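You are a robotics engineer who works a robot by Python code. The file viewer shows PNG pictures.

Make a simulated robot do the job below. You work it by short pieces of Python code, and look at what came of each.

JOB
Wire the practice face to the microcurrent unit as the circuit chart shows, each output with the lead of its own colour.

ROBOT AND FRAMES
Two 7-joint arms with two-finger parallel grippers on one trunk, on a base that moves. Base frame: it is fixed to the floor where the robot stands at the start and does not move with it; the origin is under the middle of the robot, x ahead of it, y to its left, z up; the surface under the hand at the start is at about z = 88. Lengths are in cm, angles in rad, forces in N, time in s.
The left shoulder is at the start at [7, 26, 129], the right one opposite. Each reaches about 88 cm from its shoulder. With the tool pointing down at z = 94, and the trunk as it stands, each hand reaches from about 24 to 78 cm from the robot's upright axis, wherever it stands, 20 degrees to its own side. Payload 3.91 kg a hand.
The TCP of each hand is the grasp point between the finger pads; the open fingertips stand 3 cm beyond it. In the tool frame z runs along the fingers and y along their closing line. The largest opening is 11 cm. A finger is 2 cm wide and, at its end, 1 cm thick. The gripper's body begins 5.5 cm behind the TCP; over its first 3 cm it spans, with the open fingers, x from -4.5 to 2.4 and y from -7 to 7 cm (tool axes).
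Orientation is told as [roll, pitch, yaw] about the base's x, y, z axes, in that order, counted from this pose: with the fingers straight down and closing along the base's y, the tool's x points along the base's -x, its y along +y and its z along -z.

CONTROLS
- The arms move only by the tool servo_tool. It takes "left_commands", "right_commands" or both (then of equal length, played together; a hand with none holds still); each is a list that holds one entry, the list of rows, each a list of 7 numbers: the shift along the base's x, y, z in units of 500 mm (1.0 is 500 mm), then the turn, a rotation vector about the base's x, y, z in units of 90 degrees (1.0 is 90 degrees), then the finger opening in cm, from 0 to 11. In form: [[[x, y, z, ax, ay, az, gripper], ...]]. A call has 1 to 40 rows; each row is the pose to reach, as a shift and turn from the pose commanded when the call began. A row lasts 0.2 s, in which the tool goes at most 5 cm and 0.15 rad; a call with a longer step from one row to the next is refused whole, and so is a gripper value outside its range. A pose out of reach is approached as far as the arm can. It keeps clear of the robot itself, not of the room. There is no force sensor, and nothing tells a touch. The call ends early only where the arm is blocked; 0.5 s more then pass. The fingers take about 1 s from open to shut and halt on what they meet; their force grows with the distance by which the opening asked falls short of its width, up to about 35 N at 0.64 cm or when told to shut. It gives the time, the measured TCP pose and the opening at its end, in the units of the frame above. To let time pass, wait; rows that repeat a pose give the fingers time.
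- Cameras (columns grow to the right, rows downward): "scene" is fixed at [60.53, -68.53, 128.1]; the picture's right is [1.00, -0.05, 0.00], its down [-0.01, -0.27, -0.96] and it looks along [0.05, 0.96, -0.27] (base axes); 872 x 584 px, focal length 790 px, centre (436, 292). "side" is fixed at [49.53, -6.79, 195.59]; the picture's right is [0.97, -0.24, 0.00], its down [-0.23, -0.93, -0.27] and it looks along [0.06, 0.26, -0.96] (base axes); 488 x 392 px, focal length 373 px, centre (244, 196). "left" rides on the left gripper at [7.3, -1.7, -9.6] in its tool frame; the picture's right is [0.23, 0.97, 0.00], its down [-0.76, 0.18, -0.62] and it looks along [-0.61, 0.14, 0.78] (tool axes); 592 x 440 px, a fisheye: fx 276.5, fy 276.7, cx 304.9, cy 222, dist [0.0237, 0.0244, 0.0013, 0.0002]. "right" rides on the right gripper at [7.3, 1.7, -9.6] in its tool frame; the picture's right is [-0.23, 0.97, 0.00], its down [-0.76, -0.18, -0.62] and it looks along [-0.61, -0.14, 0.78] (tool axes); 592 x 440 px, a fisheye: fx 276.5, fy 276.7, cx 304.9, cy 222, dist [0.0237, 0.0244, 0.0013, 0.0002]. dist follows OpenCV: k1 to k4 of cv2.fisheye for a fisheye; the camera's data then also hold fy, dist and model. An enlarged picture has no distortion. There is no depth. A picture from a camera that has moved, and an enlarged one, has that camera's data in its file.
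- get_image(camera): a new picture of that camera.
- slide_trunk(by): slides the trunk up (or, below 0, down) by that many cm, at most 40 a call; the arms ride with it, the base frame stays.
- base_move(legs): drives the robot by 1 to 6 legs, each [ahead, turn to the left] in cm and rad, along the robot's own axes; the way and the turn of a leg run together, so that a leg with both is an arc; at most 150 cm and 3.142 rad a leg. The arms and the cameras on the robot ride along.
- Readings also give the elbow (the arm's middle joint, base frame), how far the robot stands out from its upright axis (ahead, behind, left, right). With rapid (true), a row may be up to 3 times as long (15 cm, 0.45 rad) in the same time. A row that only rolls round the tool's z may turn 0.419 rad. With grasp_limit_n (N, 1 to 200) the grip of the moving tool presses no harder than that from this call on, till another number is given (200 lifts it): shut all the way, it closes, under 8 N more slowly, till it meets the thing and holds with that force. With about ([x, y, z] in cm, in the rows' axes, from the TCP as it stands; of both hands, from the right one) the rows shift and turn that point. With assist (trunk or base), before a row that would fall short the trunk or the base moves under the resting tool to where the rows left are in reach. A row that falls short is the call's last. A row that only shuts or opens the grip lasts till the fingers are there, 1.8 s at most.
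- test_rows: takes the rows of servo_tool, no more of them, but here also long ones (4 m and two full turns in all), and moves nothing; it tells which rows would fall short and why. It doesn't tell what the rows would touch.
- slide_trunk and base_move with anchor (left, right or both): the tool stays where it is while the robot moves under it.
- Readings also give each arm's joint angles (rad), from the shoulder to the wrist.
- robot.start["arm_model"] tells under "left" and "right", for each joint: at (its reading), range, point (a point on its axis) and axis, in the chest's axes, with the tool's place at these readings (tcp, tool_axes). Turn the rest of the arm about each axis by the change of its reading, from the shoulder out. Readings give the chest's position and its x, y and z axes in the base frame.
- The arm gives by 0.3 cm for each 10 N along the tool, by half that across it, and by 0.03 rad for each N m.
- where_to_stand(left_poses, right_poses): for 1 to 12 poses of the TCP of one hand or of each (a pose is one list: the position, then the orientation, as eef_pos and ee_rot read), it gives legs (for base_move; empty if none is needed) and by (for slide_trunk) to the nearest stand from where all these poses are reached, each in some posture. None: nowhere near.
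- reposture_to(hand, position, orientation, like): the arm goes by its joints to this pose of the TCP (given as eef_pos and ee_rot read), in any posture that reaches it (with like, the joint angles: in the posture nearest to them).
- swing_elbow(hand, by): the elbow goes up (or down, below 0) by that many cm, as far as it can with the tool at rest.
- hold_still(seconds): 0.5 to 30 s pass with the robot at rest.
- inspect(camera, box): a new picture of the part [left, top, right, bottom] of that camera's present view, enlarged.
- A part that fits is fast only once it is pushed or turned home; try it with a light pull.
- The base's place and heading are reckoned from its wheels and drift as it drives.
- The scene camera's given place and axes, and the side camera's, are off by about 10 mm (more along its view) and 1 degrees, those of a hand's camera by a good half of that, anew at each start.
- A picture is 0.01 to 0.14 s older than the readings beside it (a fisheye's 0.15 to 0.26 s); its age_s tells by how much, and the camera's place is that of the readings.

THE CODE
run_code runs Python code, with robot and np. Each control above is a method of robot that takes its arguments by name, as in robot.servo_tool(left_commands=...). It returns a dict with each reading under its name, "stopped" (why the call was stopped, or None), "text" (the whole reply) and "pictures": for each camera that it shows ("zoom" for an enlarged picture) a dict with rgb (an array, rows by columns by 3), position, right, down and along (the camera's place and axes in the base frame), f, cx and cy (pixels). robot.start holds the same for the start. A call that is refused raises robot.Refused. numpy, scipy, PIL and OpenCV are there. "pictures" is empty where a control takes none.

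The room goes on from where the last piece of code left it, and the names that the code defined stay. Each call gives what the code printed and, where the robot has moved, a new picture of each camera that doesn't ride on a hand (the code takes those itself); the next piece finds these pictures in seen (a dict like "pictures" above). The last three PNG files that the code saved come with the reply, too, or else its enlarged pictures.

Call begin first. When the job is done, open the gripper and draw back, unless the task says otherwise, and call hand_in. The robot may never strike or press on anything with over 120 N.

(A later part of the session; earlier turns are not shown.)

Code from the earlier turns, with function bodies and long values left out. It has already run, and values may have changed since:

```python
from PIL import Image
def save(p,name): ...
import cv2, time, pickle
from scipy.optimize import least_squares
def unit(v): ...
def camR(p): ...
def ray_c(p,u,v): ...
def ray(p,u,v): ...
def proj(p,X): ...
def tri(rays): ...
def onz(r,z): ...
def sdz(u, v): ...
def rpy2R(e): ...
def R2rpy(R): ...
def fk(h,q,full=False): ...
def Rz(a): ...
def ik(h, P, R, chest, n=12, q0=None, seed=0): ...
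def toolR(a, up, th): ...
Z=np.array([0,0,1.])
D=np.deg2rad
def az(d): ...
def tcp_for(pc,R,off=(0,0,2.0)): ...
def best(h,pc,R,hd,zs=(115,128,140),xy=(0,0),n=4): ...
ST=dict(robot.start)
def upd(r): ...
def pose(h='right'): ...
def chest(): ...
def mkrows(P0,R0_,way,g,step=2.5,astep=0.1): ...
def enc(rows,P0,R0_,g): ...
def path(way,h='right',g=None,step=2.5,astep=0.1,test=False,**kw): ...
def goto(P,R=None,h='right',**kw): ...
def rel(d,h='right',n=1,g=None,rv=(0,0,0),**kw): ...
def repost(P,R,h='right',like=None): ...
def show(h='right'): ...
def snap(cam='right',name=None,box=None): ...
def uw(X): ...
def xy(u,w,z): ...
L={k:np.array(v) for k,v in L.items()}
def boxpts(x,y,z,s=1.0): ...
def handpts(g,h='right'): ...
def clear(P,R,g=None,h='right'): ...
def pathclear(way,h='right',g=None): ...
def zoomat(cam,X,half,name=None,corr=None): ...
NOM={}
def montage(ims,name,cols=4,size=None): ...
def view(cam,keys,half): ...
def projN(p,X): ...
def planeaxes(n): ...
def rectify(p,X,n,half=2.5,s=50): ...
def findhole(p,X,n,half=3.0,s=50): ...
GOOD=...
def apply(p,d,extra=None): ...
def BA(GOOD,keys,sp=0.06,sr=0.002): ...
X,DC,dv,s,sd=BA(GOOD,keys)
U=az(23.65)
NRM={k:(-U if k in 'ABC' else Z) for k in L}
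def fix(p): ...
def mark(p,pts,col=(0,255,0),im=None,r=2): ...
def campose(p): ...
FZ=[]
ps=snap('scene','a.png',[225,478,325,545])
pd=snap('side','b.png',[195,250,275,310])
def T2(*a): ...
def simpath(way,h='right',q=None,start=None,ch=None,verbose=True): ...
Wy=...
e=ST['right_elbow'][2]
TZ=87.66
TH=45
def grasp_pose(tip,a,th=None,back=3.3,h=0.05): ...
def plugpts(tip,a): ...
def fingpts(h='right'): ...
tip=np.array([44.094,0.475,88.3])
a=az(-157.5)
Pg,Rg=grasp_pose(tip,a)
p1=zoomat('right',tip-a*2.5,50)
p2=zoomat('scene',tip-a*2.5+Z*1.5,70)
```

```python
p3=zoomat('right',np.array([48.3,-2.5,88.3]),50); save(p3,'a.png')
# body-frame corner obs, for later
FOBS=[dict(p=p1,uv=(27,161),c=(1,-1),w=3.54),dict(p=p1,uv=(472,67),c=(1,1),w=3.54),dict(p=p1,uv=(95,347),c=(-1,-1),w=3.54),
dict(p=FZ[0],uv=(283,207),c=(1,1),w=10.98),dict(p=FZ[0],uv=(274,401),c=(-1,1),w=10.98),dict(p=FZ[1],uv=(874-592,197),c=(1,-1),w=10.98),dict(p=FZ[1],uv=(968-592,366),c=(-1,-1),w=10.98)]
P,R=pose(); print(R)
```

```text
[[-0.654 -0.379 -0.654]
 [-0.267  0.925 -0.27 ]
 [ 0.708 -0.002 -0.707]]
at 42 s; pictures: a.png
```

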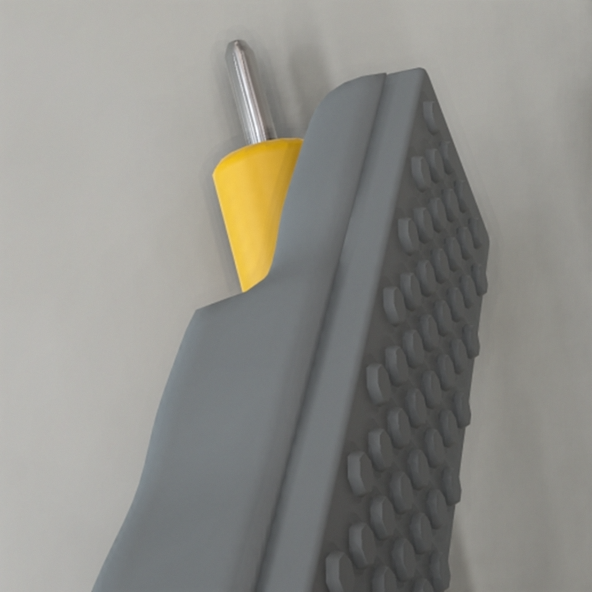

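```python
L['y1t']=np.array([44.094,0.475,88.3]);L['y1r']=np.array([48.876,2.455,88.3]);L['y2t']=np.array([46.04,-3.757,88.3])
for k,p,uv,v in [('y1t',p1,(241,22),10),('y1r',p1,(339,505),10),('y2t',p3,(235,40),10),('y1t',ps,(103,262),0),('y1r',ps,(561,156),0),('y2t',ps,(205,468),0),('y1t',pd,(159,190),1),('y1r',pd,(250,123),1),('y2t',pd,(221,272),1)]:
    GOOD.append(dict(v=v,k=k,p=p,uv=np.array(uv,float),s=0.04 if p['cam']=='side' else 0.025))
for f,v in zip(FOBS,[10,10,10,9,9,9,9]): f['v']=v
FOBS+=[dict(p=p2,uv=(372,117),c=(1,1),w=3.54,v=10),dict(p=FZ[2],uv=(449,394),c=(-1,1),w=10.98,v=9),dict(p=FZ[3],uv=(418,379),c=(-1,-1),w=10.98,v=9)]
def BA2(GOOD,FOBS,keys,sp=0.06,sr=0.002):
    hv=sorted({o['v'] for o in GOOD if o['p']['cam']=='right'}); nk=len(keys)
    vp={o['v']:o['p'] for o in GOOD if o['p']['cam']=='right'}
    def unpack(x): return x[:3*nk].reshape(-1,3),dict(zip(['scene','side','right'],x[3*nk:3*nk+18].reshape(3,6))),x[3*nk+18:3*nk+21],dict(zip(hv,x[3*nk+21:].reshape(-1,6)))
    def res(x):
        X,dc,fg,dv=unpack(x); r=[]
        for o in GOOD:
            q=apply(o['p'],dc[o['p']['cam']],dv.get(o['v']) if o['p']['cam']=='right' else None); Xk=X[keys.index(o['k'])]
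            oo,d=ray(q,*o['uv']); e=np.cross(d,Xk-oo); r+=list(e/o.get('s',0.012))
        for o in FOBS:
            Pt,Rt=campose(apply(vp[o['v']],np.zeros(6),dv[o['v']]))
            Xk=Pt+Rt@np.array([o['c'][0]*(1+fg[0]),o['c'][1]*(o['w']/2+fg[1]),3+fg[2]])
            q=apply(o['p'],dc[o['p']['cam']],dv.get(o['v']) if o['p']['cam']=='right' else None)
            oo,d=ray(q,*o['uv']); r+=list(np.cross(d,Xk-oo)/0.03)
        r+=list((fg-[-.03,.08,0])/[.06,.06,.06])
        for c,s in (('scene',1.),('side',1.),('right',.55)): r+=list(dc[c]/(np.array([1,1,1.5,.017,.017,.017])*s))
        for v in hv: r+=list(dv[v]/np.array([sp]*3+[sr]*3))
        return np.array(r)
    x0=np.r_[np.array([L[k] for k in keys]).ravel(),np.zeros(21+6*len(hv))]
    s=least_squares(res,x0,loss='soft_l1',f_scale=2); X,dc,fg,dv=unpack(s.x)
    sd=np.sqrt(np.diag(np.linalg.inv(s.jac.T@s.jac)))
    for i,k in enumerate(keys): print(k,X[i],uw(X[i]),sd[3*i:3*i+3]); L[k]=X[i].copy()
    for k in dc: print(k,dc[k]); DC[k]=dc[k].copy()
    print('fg',fg)
    for k in dv: print(k,dv[k][:3],dv[k][3:]*1000)
    print(np.linalg.norm(s.fun[:3*(len(GOOD)+len(FOBS))].reshape(-1,3),axis=1).round(1))
    return fg
FG=BA2(GOOD,FOBS,list(L))
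```

```text
A [76.27  18.31  92.023] [ 77.209 -13.823  92.023] [0.053 0.063 0.106]
B [78.785 12.593 92.06 ] [ 77.219 -20.069  92.06 ] [0.044 0.041 0.085]
C [81.293  6.908 92.084] [ 77.236 -26.283  92.084] [0.041 0.038 0.072]
chin [ 80.785 -12.803  95.297] [ 68.864 -44.135  95.297] [0.039 0.036 0.052]
cheekB [84.928 -6.362 96.374] [ 75.243 -39.896  96.374] [0.038 0.036 0.053]
cheekX [ 88.344 -14.034  96.386] [ 75.295 -48.294  96.386] [0.045 0.041 0.055]
fore [93.586 -7.107 96.958] [ 82.876 -44.052  96.958] [0.048 0.044 0.061]
y1t [43.921  0.214 88.633] [ 40.318 -17.423  88.633] [0.06  0.067 0.072]
y1r [48.68   2.296 88.583] [ 45.512 -17.425  88.583] [0.054 0.065 0.07 ]
y2t [45.888 -4.012 88.642] [ 40.425 -22.083  88.642] [0.058 0.066 0.07 ]
scene [ 1.035 -1.045 -0.557  0.005 -0.022  0.008]
side [-0.056 -0.479  0.028 -0.006 -0.009 -0.012]
right [-0.202 -0.531  0.854 -0.    -0.003  0.003]
fg [-0.018  0.087  0.005]
2 [-0.05  -0.    -0.007] [-0.051  0.918 -0.212]
3 [ 0.015 -0.018 -0.043] [ 0.202  0.556 -0.897]
4 [ 0.01  -0.031  0.046] [-1.125  0.609  0.375]
5 [0.009 0.017 0.005] [ 0.568 -0.655  0.339]
6 [ 0.039 -0.019  0.04 ] [-0.392 -1.674 -0.221]
7 [-0.018  0.016  0.067] [ 0.821  0.397 -0.601]
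8 [-0.035 -0.088 -0.01 ] [-1.858  0.185  1.163]
9 [ 0.02   0.038 -0.106] [ 0.212 -0.055  1.668]
10 [ 0.004  0.078 -0.011] [ 1.495 -0.379 -0.906]
[0.1 0.2 0.3 0.2 0.3 0.2 0.  0.9 0.9 0.8 0.6 0.7 0.8 0.2 0.1 0.4 0.3 0.1 0.5 0.4 0.6 0.3 0.5 0.5 0.3 0.5 0.2 0.1 0.1 0.2 0.1 0.1 0.1 0.2 0.1 0.1 0.3
 0.4 0.4 0.3 0.5 0.4 0.2 0.3 0.7 0.4 0.4 1.  0.6 0.2 1.1 0.7 0.9 1.  1.2 0.2 0.2 0.8 0.3 1.1 0.8 0.7 0.5 0.1 0.6]
at 42 s; pictures: none, as the robot has not moved
```

```python
TZ=88.0; PZ=88.62
OB={'unit':((77.0,90.5),(-31.5,-8.7),(80,96.3)),'chart1':((82.5,87.5),(-32,-8),(95,104)),'chart2':((86,93),(-32,-8),(102,113.5)),'face':((63,90),(-54.5,-34),(80,97))}
tip=L['y1t'].copy(); a=unit((L['y1t']-L['y1r'])*[1,1,0])
Pg,Rg=grasp_pose(tip,a,h=0.3); print(Pg)
goto(Pg+Z*1,Rg,g=3.0); goto(Pg,Rg); show()
def look(X,extra=(),hs=50,hr=50):
    p1=zoomat('right',X,hr); p2=zoomat('scene',X,hs)
    Image.fromarray(mark(p1,fingpts(),(255,0,0),mark(p1,extra))).save('a.png')
    Image.fromarray(mark(p2,fingpts(),(255,0,0),mark(p2,extra))).save('b.png'); return p1,p2
p1,p2=look(tip-a*2.5,plugpts(tip,a))
```

```text
[48.24   2.103 91.128]
right [48.22  2.24 91.2 ] [-0.002  0.786  0.412] w 3.03 q [ 1.079  0.873 -1.874  1.417 -1.257  0.471  2.562] el [60.78, -6.79, 127.15] chest [0.15, -0.03, 140.66] t 44.1
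at 44 s; pictures: scene, side, a.png, b.png
```

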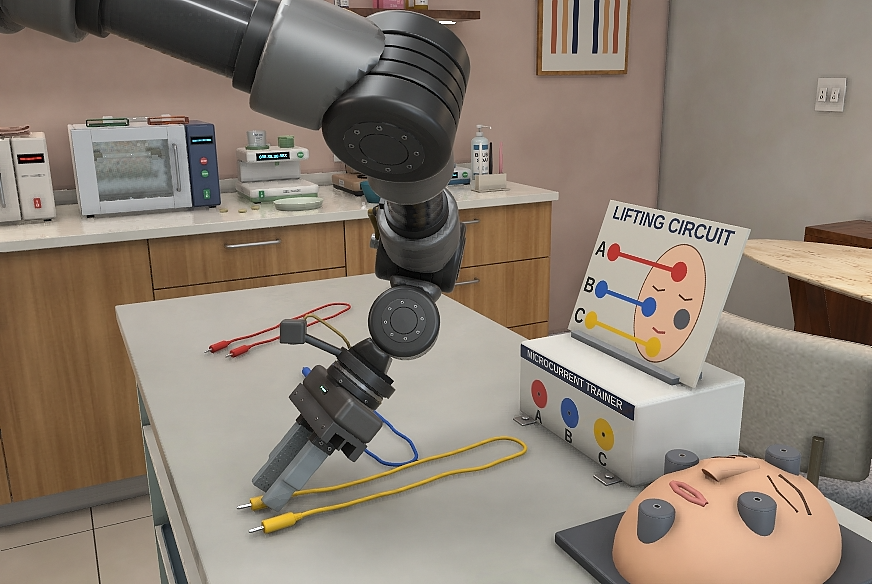

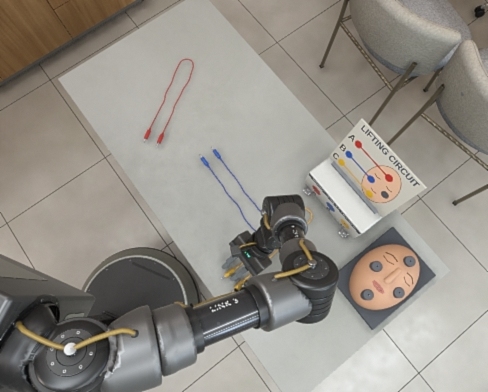

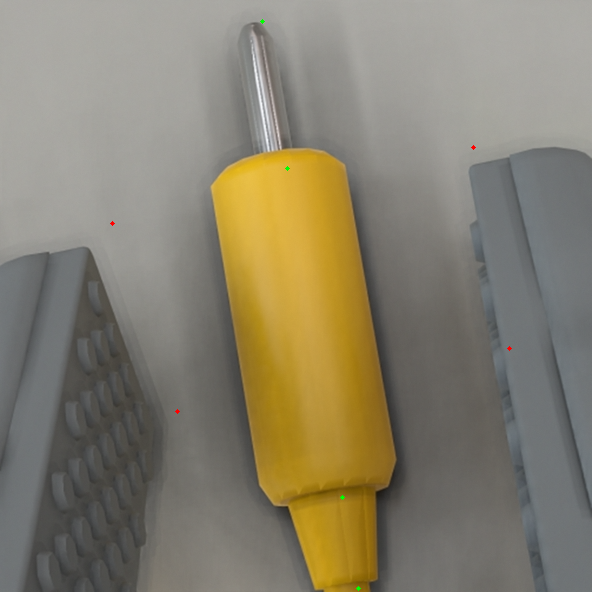

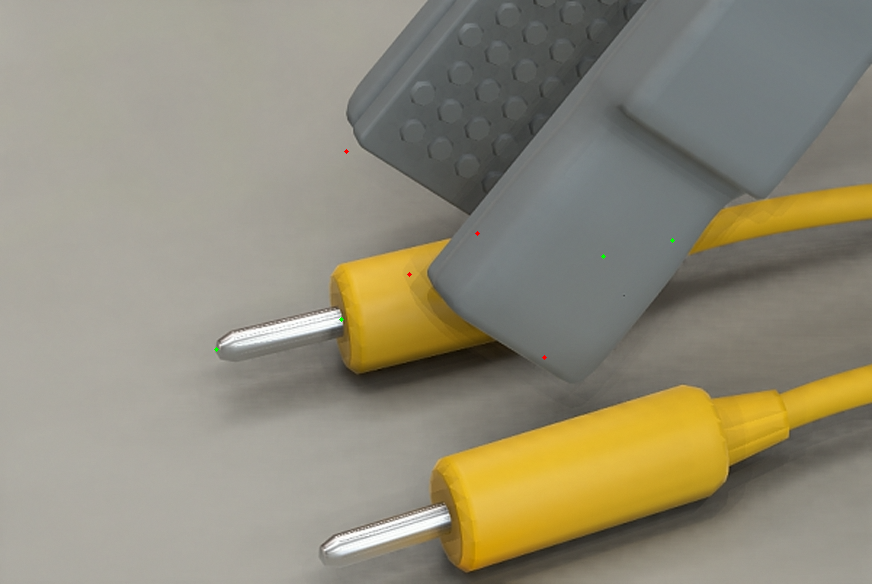

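```python
def toolcam(p):
    q=dict(p); b=NOM[p['cam']]; q['position']=b['t'].copy(); q['right'],q['down'],q['along']=b['R'].T; return fix(q)
def fingpts(h='right',PR=None):
    P,R=pose(h) if PR is None else PR; w=ST[h+'_gripper_width']
    return [P+R@np.array([x*.98,s*(w/2+.087),3]) for x in(1,-1) for s in (1,-1)]
def look(X,extra=(),hs=50,hr=50):
    p1=zoomat('right',X,hr); p2=zoomat('scene',X,hs); fp=fingpts(PR=campose(p1))
    Image.fromarray(mark(p1,fp,(255,0,0),mark(p1,extra))).save('a.png')
    Image.fromarray(mark(p2,fp,(255,0,0),mark(p2,extra))).save('b.png'); return p1,p2
def track(im0,im1,box):
    l,t,r_,b=box; g0=cv2.cvtColor(im0,cv2.COLOR_RGB2GRAY);g1=cv2.cvtColor(im1,cv2.COLOR_RGB2GRAY)
    m=cv2.matchTemplate(g1,g0[t:b,l:r_],cv2.TM_CCOEFF_NORMED); i,j=np.unravel_index(m.argmax(),m.shape); return j-l,i-t,round(float(m.max()),2)
X0=tip-a*2.5
print(campose(p1)[0])
for i in range(5):
    rel([0,0,-0.1]); q2=zoomat('scene',X0,50); q1=zoomat('right',X0,50)
    print(i,pose()[0],campose(q1)[0],track(p2['rgb'],q2['rgb'],(600,70,780,190)))
p1,p2=look(X0,plugpts(tip,a))
```

```text
[48.4    2.159 91.209]
0 [48.33  2.2  91.24] [48.336  2.115 91.051] (np.int64(-1), np.int64(9), 0.99)
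1 [48.25  2.28 91.04] [48.354  2.193 90.973] (np.int64(0), np.int64(18), 0.99)
2 [48.32  2.29 90.89] [48.501  2.193 91.029] (np.int64(2), np.int64(24), 0.99)
3 [48.34  2.19 90.83] [48.414  2.018 90.899] (np.int64(2), np.int64(30), 0.99)
4 [48.34  2.19 90.82] [48.424  2.018 90.889] (np.int64(2), np.int64(40), 0.99)
at 47 s; pictures: scene, side, a.png, b.png
```

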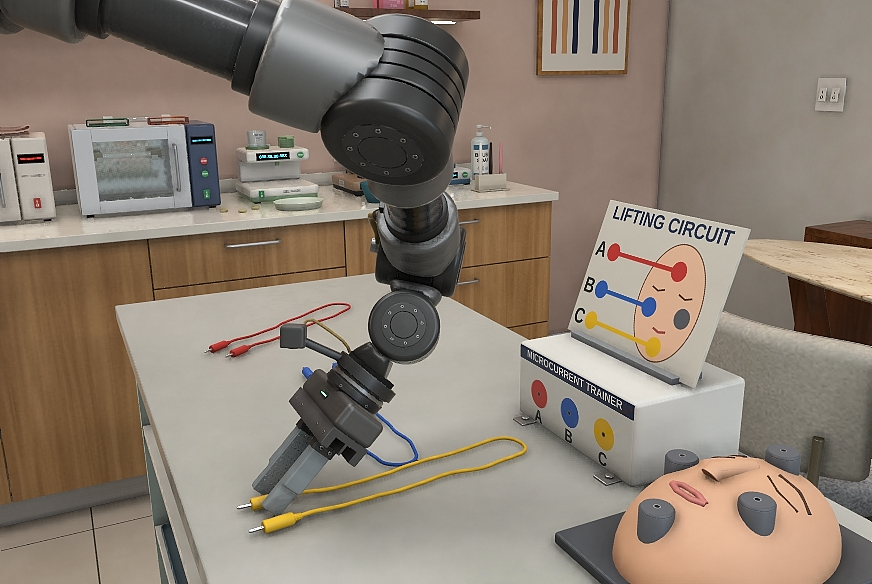

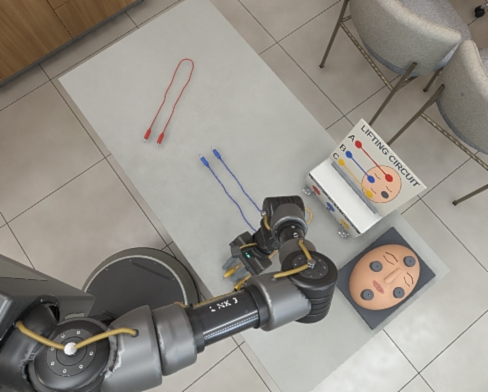

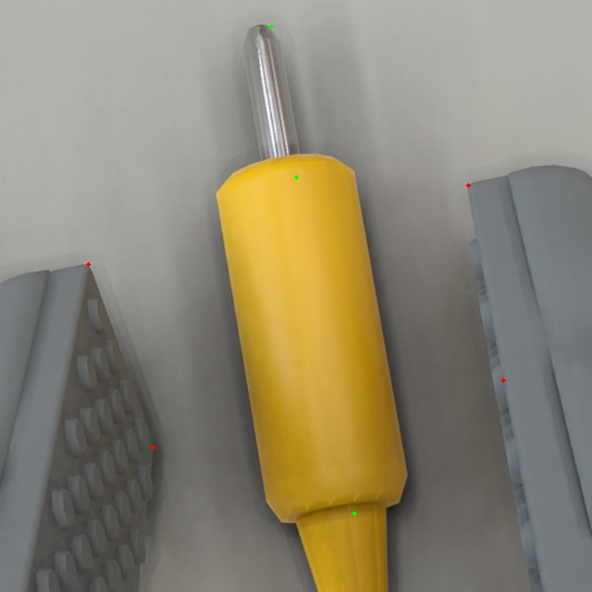

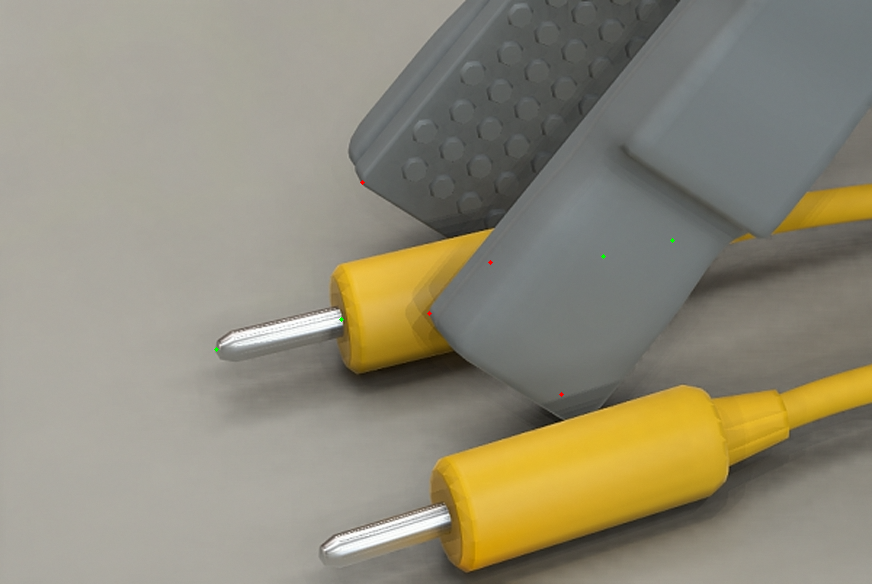

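```python
for i in range(2):
    rel([0,0,-0.08]); upd(robot.hold_still(seconds=0.5)); q2=zoomat('scene',X0,50); q1=zoomat('right',X0,50)
    print(i,pose()[0],campose(q1)[0],track(p2['rgb'],q2['rgb'],(600,70,780,190)),track(p2['rgb'],q2['rgb'],(420,260,520,380)))
```

```text
0 [48.34  2.2  90.82] [48.486  2.092 90.832] (np.int64(0), np.int64(1), 0.99) (np.int64(0), np.int64(0), 1.0)
1 [48.34  2.23 90.81] [48.422  2.115 90.858] (np.int64(1), np.int64(0), 0.99) (np.int64(0), np.int64(0), 1.0)
at 49 s; pictures: scene, side, 164_zoom.png, 167_zoom.png, 168_zoom.png
```

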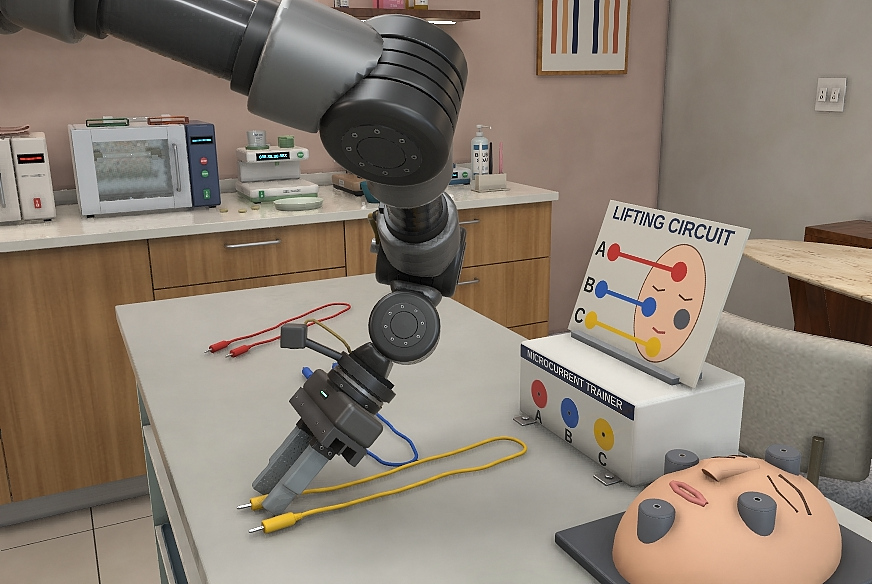

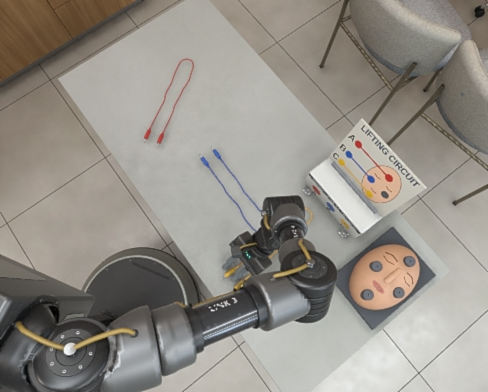

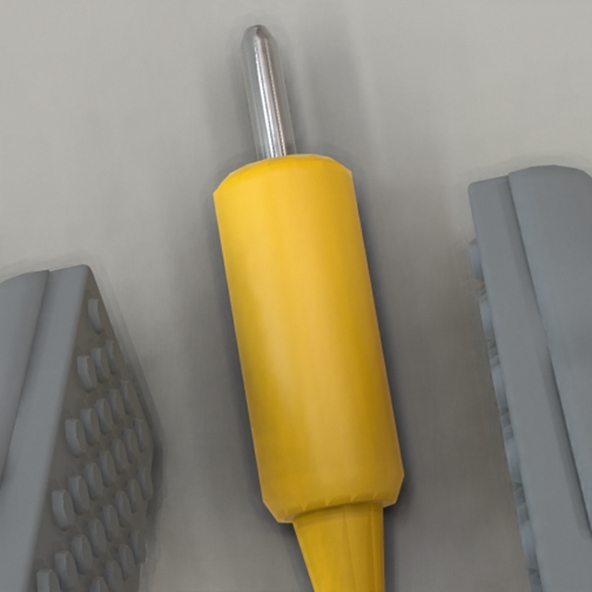

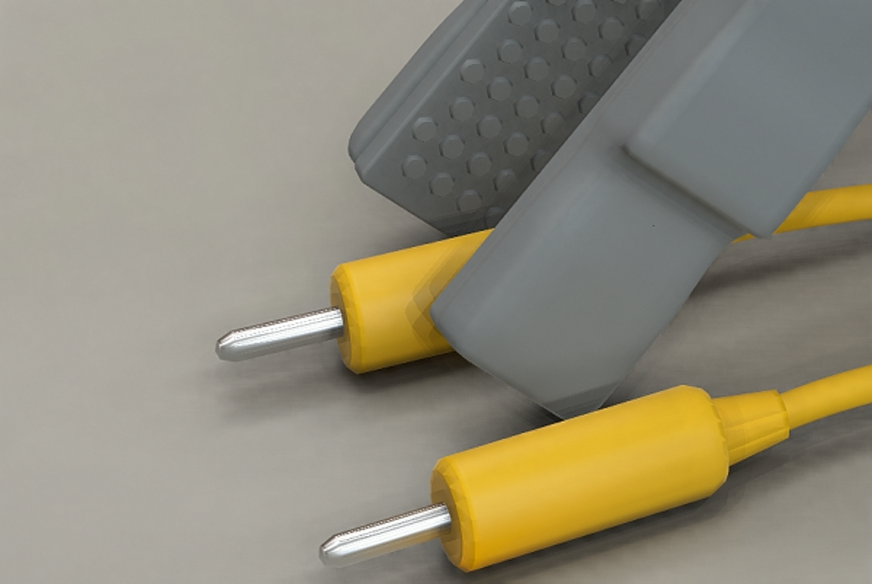

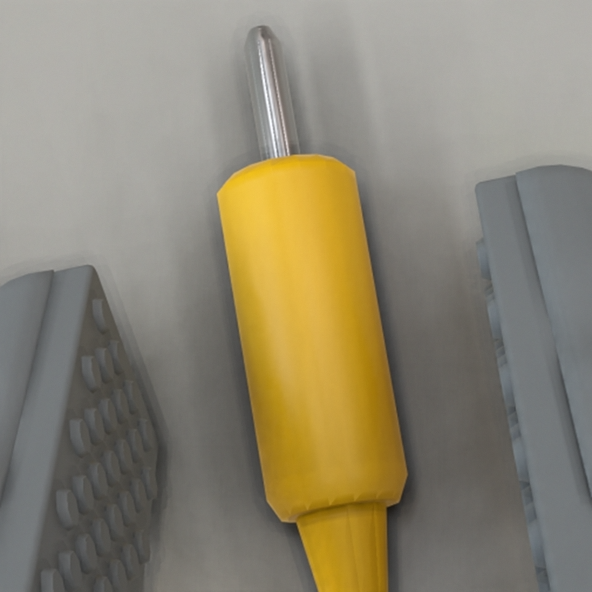

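```python
rel([0,0,0.22])
rel([0,0,0],g=1.8,n=2); rel([0,0,0],g=0,n=3); show()
p1,p2=look(X0)
rel([0,0,4],n=4); show()
p3=zoomat('right',X0+Z*4,50,'c.png')
```

```text
right [48.35  2.23 90.82] [0.003 0.787 0.417] w 1.07 q [ 1.07   0.869 -1.874  1.403 -1.25   0.473  2.548] el [60.45, -6.49, 126.89] chest [0.15, -0.03, 140.66] t 51.1
right [48.26  2.2  94.88] [0.003 0.786 0.416] w 1.07 q [ 1.155  0.937 -1.878  1.546 -1.283  0.476  2.625] el [61.81, -8.0, 130.03] chest [0.14, -0.02, 140.62] t 52.3
at 52 s; pictures: scene, side, a.png, b.png, c.png
```

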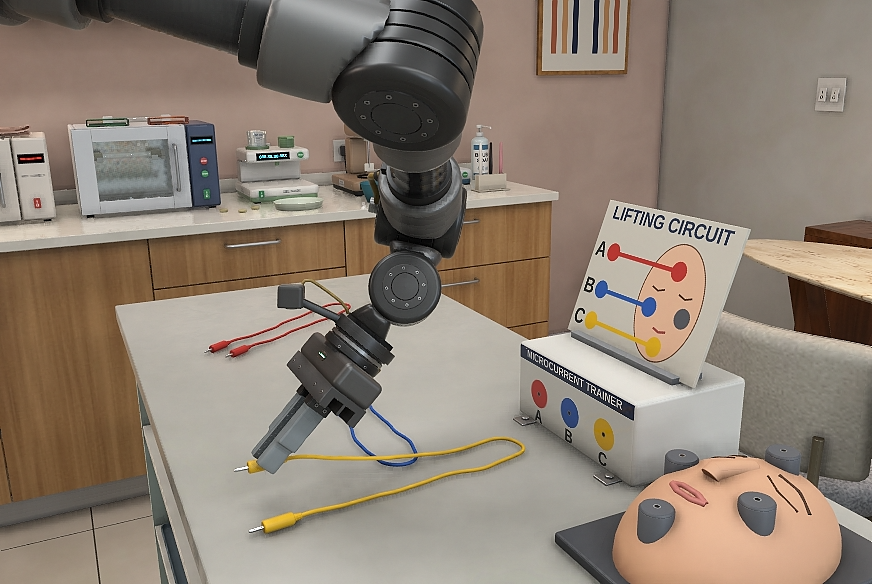

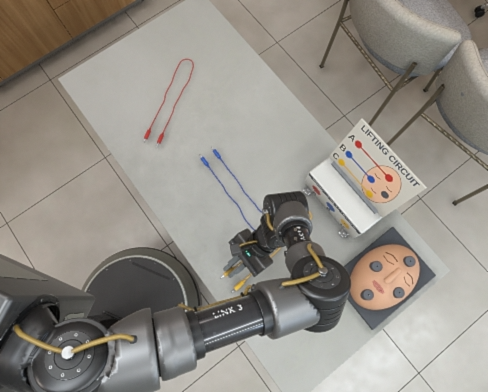

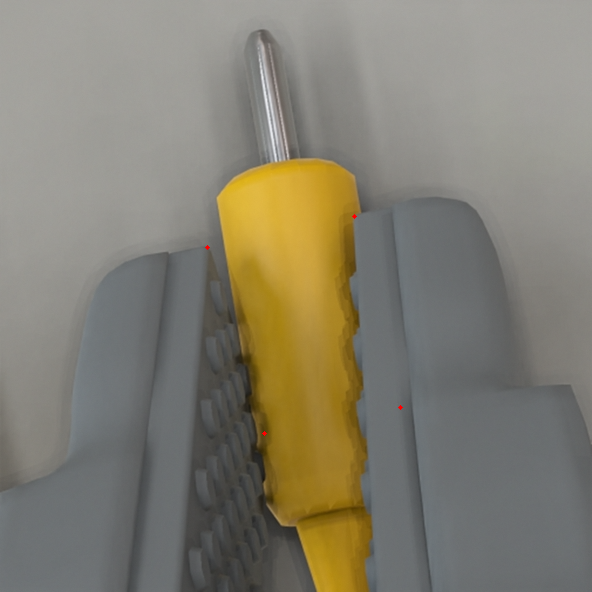

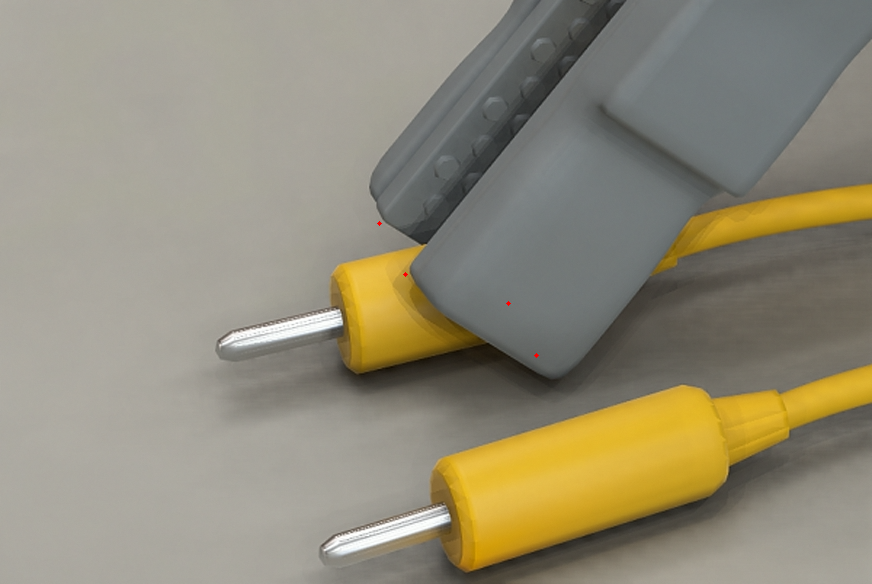

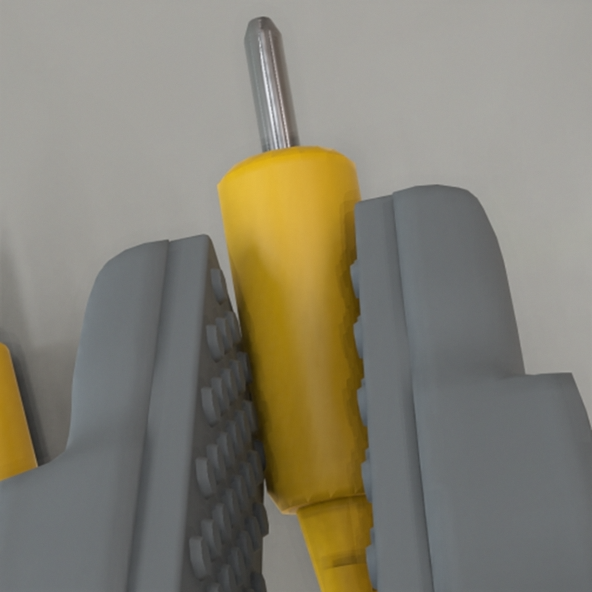

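```python
AT=unit([1,0,1.]); UT=unit([1,0,-1.])
def tip_tool(p,uv,hgt=-2.22):
    o,d=ray(toolcam(p),*uv); return o+d*(hgt-o@UT)/(d@UT)
TT=tip_tool(p3,(261,17)); print(TT,TT@AT,tip_tool(p1,(261,30)),tip_tool(p3,(283,160)))
RU=toolR(U,Z,D(45))
def tcp_tip(X,R): return np.array(X)-R@TT
Wy=[((56,4,99),toolR(az(-157),Z,D(20))),((60,5,100),toolR(az(-70),Z,D(15))),((66,3,98),toolR(az(0),Z,D(30))),(tcp_tip(L['C']-U*3,RU),RU)]
print(pathclear(Wy,g=1.1)); t=path(Wy,test=True); print(t)
if 'every row' in t:
    path(Wy); show()
    p1,p2=look(L['C']-U*2,[L['C']],hs=60)
```

```text
[1.886 0.027 5.026] 4.8878324527830905 [1.884 0.03  5.023] [0.951 0.007 4.09 ]
{'fing': (3.5, 'table'), 'body': (0.7, 'face'), 'cam': (8.9, 'face')}
every row is in reach
right [74.15  3.92 94.4 ] [-0.004  0.782 -2.725] w 1.07 q [ 1.164  1.25  -2.166  1.73   0.063 -0.806 -1.014] el [61.17, -20.48, 133.3] chest [-0.05, 0.07, 140.28] t 61.7
at 62 s; pictures: scene, side, a.png, b.png
```

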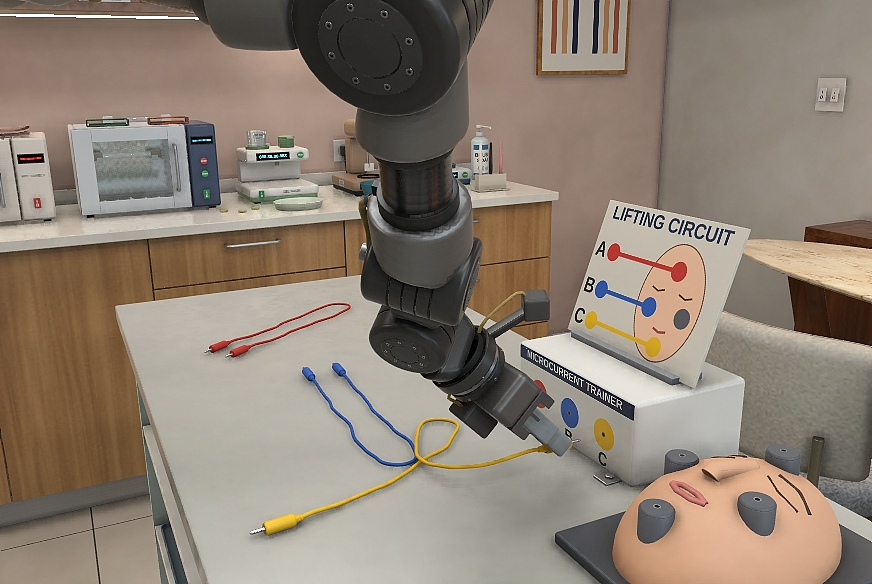

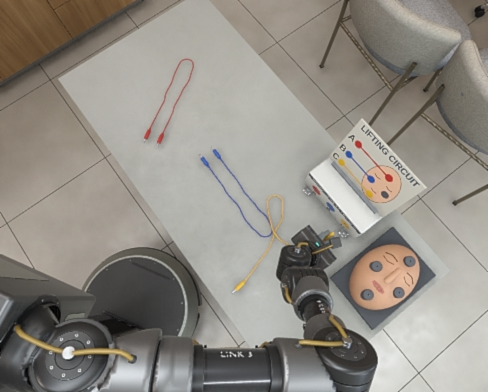

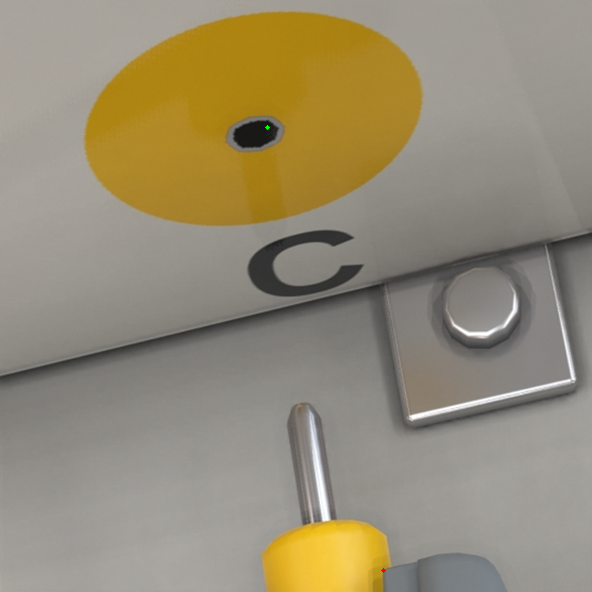

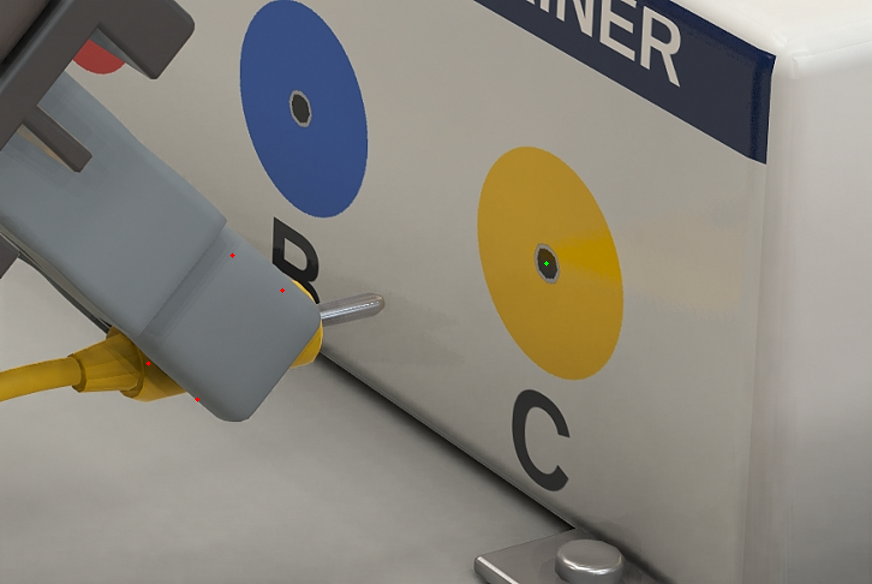

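```python
def anchor(p,key,half=0.8,uv=None):
    q=fix(p)
    if uv is None: uv,sc,Xh,r0=findhole(q,L[key],NRM[key],half=half)
    else: sc=1
    o,d=ray(q,*uv); e=(L[key]-o)-d*((L[key]-o)@d); q['position']=o+e
    print('  hole in',p['cam'],np.round(uv,1),'score %.2f'%sc,'shift',e); return q
def tipuv(p): return proj(toolcam(p),TT)
def measure(key,p1,p2,uv2,uv1=None):
    q1=anchor(p1,key);q2=anchor(p2,key); uv1=tipuv(p1) if uv1 is None else uv1
    X,e=tri([ray(q1,*uv1),ray(q2,*uv2)]); d=X-L[key]
    print('  tip px',np.round(uv1,1),'tip-hole (u,w,z)',uw(d),'resid',e); return d,q1,q2
d,q1,q2=measure('C',p1,p2,(383,301),(303,403)); print(tipuv(p1))
# direction of plug from scene: relief end
Pt,Rt=campose(p1)
Xr,e=tri([ray(q2,76,373),(q1['position'],unit(camR(q1)@camR(toolcam(p1)).T@(TT-5.2*AT-toolcam(p1)['position'])))]); print(uw(L['C']+d-Xr),e)
```

```text
hole in right [254.8 133.9] score 0.85 shift [ 0.085 -0.111  0.006]
  hole in scene [546.5 263.3] score 0.61 shift [-0. -0. -0.]
  tip px [303 403] tip-hole (u,w,z) [-2.919 -0.035  0.069] resid [0.009 0.009]
[298.397 401.324]
[ 5.192 -0.032 -0.041] [0.019 0.019]
at 62 s; pictures: none, as the robot has not moved
```

```python
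TT=tip_tool(p1,(303,403))
rel(-d-U*0.4,n=4); upd(robot.hold_still(seconds=0.5)); show()
def look2(key,off,hs=45,hr=45):
    X=L[key]+off; p1=zoomat('right',X,hr); p2=zoomat('scene',X,hs)
    im=p1['rgb'].copy(); u,v=tipuv(p1); cv2.circle(im,(int(round(u)),int(round(v))),1,(255,0,0),-1)
    Image.fromarray(im).save('a.png'); save(p2,'b.png'); print('pred tip',u,v); return p1,p2
p1,p2=look2('C',-U*1.0)
```

```text
right [76.41  4.93 94.45] [-0.004  0.782 -2.725] w 1.07 q [ 1.171  1.222 -2.138  1.648  0.005 -0.745 -0.979] el [61.35, -18.67, 132.8] chest [-0.06, 0.09, 140.28] t 63.4
pred tip 270.066839064796 238.64472775351936
at 63 s; pictures: scene, side, a.png, b.png
```

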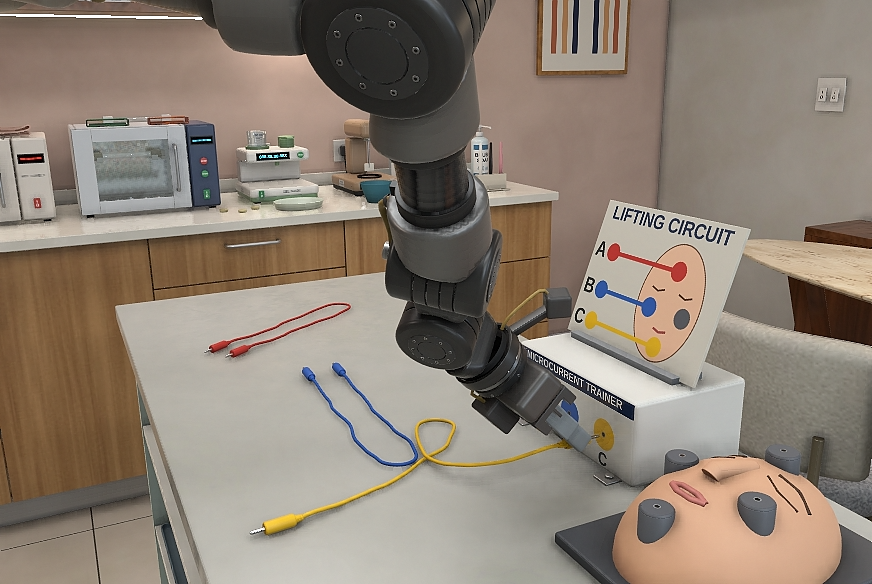

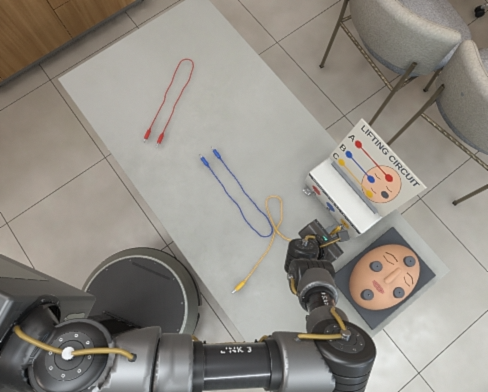

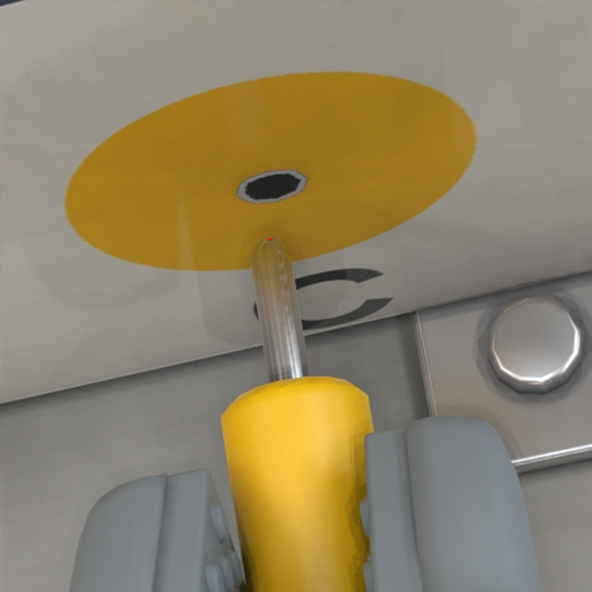

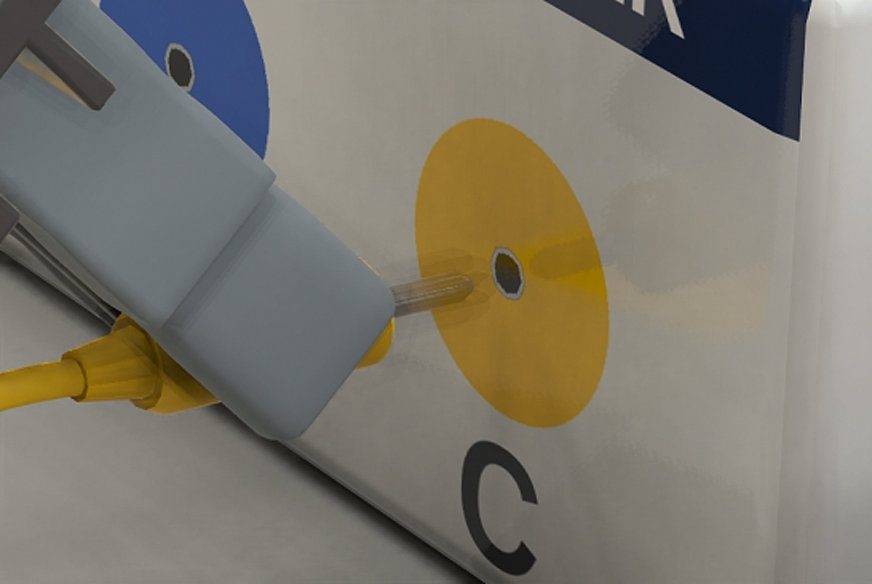

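```python
d,q1,q2=measure('C',p1,p2,(472,285))
lat=d-U*(d@U); rel(-lat-U*(d@U+0.12),n=2); upd(robot.hold_still(seconds=0.5))
p1,p2=look2('C',-U*1.0); A1=[p1['rgb']];A2=[p2['rgb']]
rel(U*0.6,n=4); upd(robot.hold_still(seconds=0.5)); show()
p1,p2=look2('C',-U*1.0); A1.append(p1['rgb']);A2.append(p2['rgb'])
montage(A1,'a.png',2);montage([i[100:480,250:750] for i in A2],'b.png',2)
```

```text
hole in right [271.7 186.4] score 0.73 shift [-0.002 -0.046 -0.014]
  hole in scene [507.1 272.9] score 0.61 shift [-0.01   0.002 -0.002]
  tip px [270.1 238.6] tip-hole (u,w,z) [-0.397  0.097 -0.1  ] resid [0.001 0.001]
pred tip 289.5064652730649 212.08471058644022
right [77.15  5.11 94.49] [-0.002  0.783 -2.726] w 1.07 q [ 1.175  1.215 -2.131  1.621 -0.007 -0.724 -0.974] el [61.39, -18.58, 133.0] chest [-0.1, 0.08, 140.28] t 66.3
pred tip 269.78028677096484 143.2872575591096
at 66 s; pictures: scene, side, a.png, b.png
```

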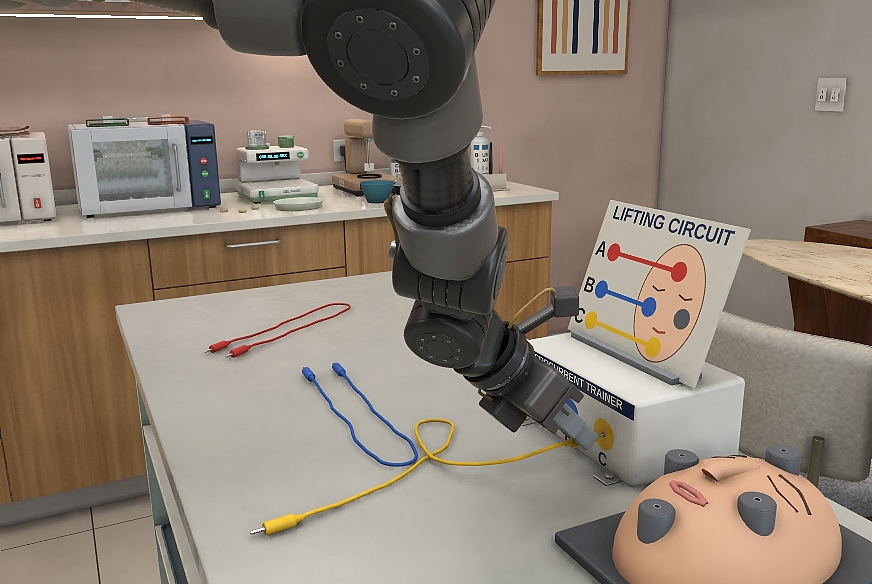

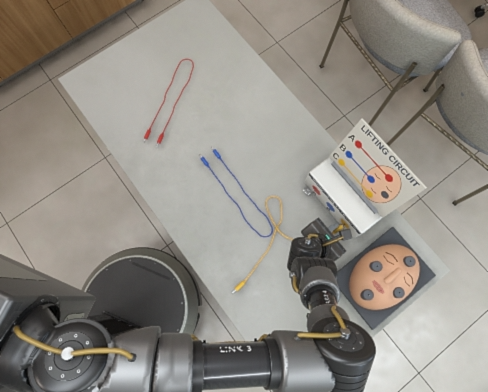

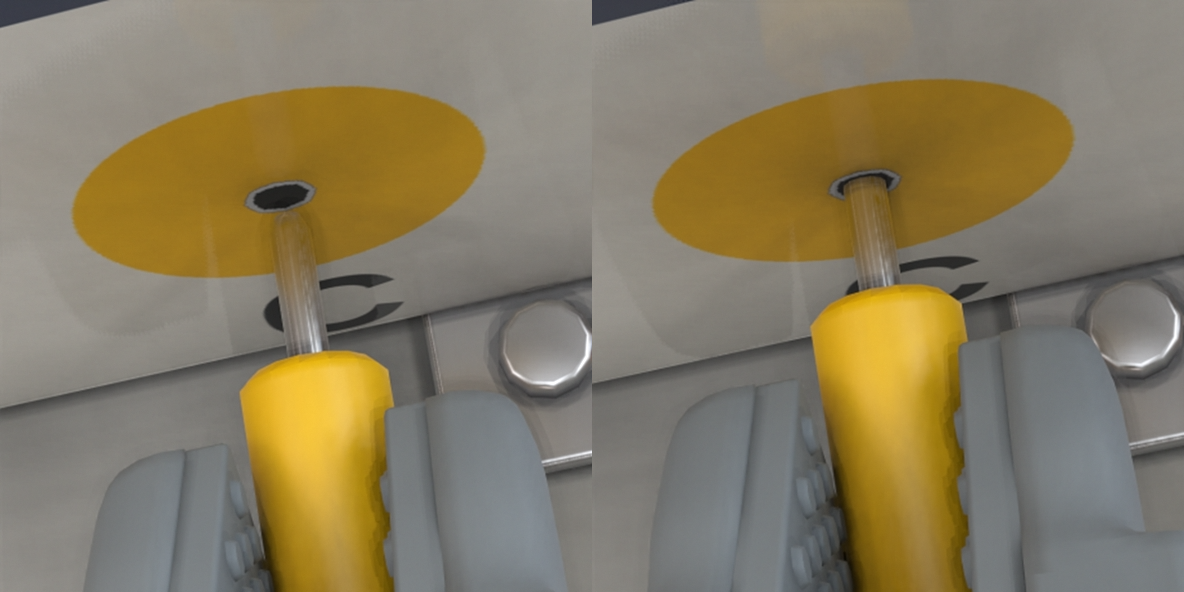

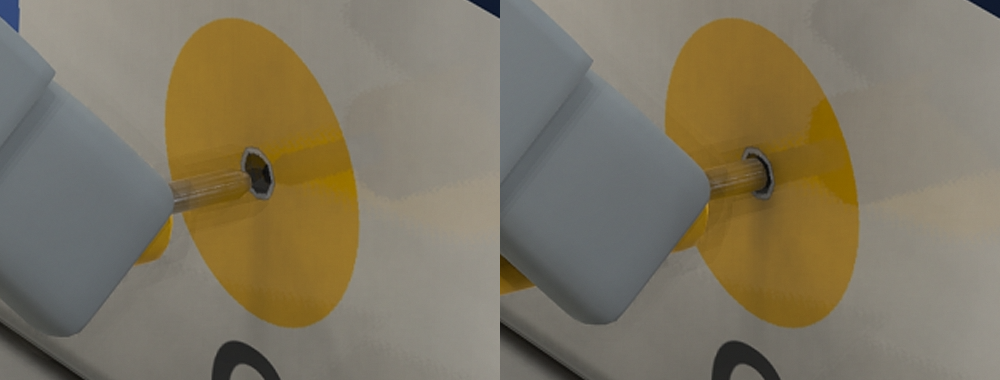

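```python
def fixedzoom(name=None,half=45):
    # zoom of own camera, fixed in tool frame on plug front
    p=dict(NOM['right']['p'],cam='right'); u,v=proj(toolcam(p),TT-1.6*AT)
    return snap('right',name,[u-half,v-half,u+half,v+half])
def push(key,steps):
    n=NRM[key]; A1=[];A2=[]
    for s in steps:
        rel(-n*s,n=max(2,int(abs(s)/0.12))); upd(robot.hold_still(seconds=0.5))
        p1=fixedzoom(); p2=zoomat('scene',L[key]+n*1.0,45); A1.append(p1['rgb'][60:532,100:492]);A2.append(p2['rgb'][100:480,200:700])
        Pt,Rt=campose(p1); P,R=pose(); print(s,'tip-hole',uw(Pt+Rt@TT-L[key]),uw(P+R@TT-L[key]),'w',ST['right_gripper_width'])
    montage(A1,'a.png',3);montage(A2,'b.png',3)
push('C',[0.35,0.35,0.35])
```

```text
0.35 tip-hole [0.572 0.018 0.168] [ 0.596 -0.067  0.174] w 1.07
0.35 tip-hole [ 0.645 -0.133  0.18 ] [ 0.722 -0.009  0.18 ] w 1.07
0.35 tip-hole [ 0.83  -0.085  0.06 ] [ 0.864 -0.143  0.105] w 1.07
at 70 s; pictures: scene, side, a.png, b.png
```

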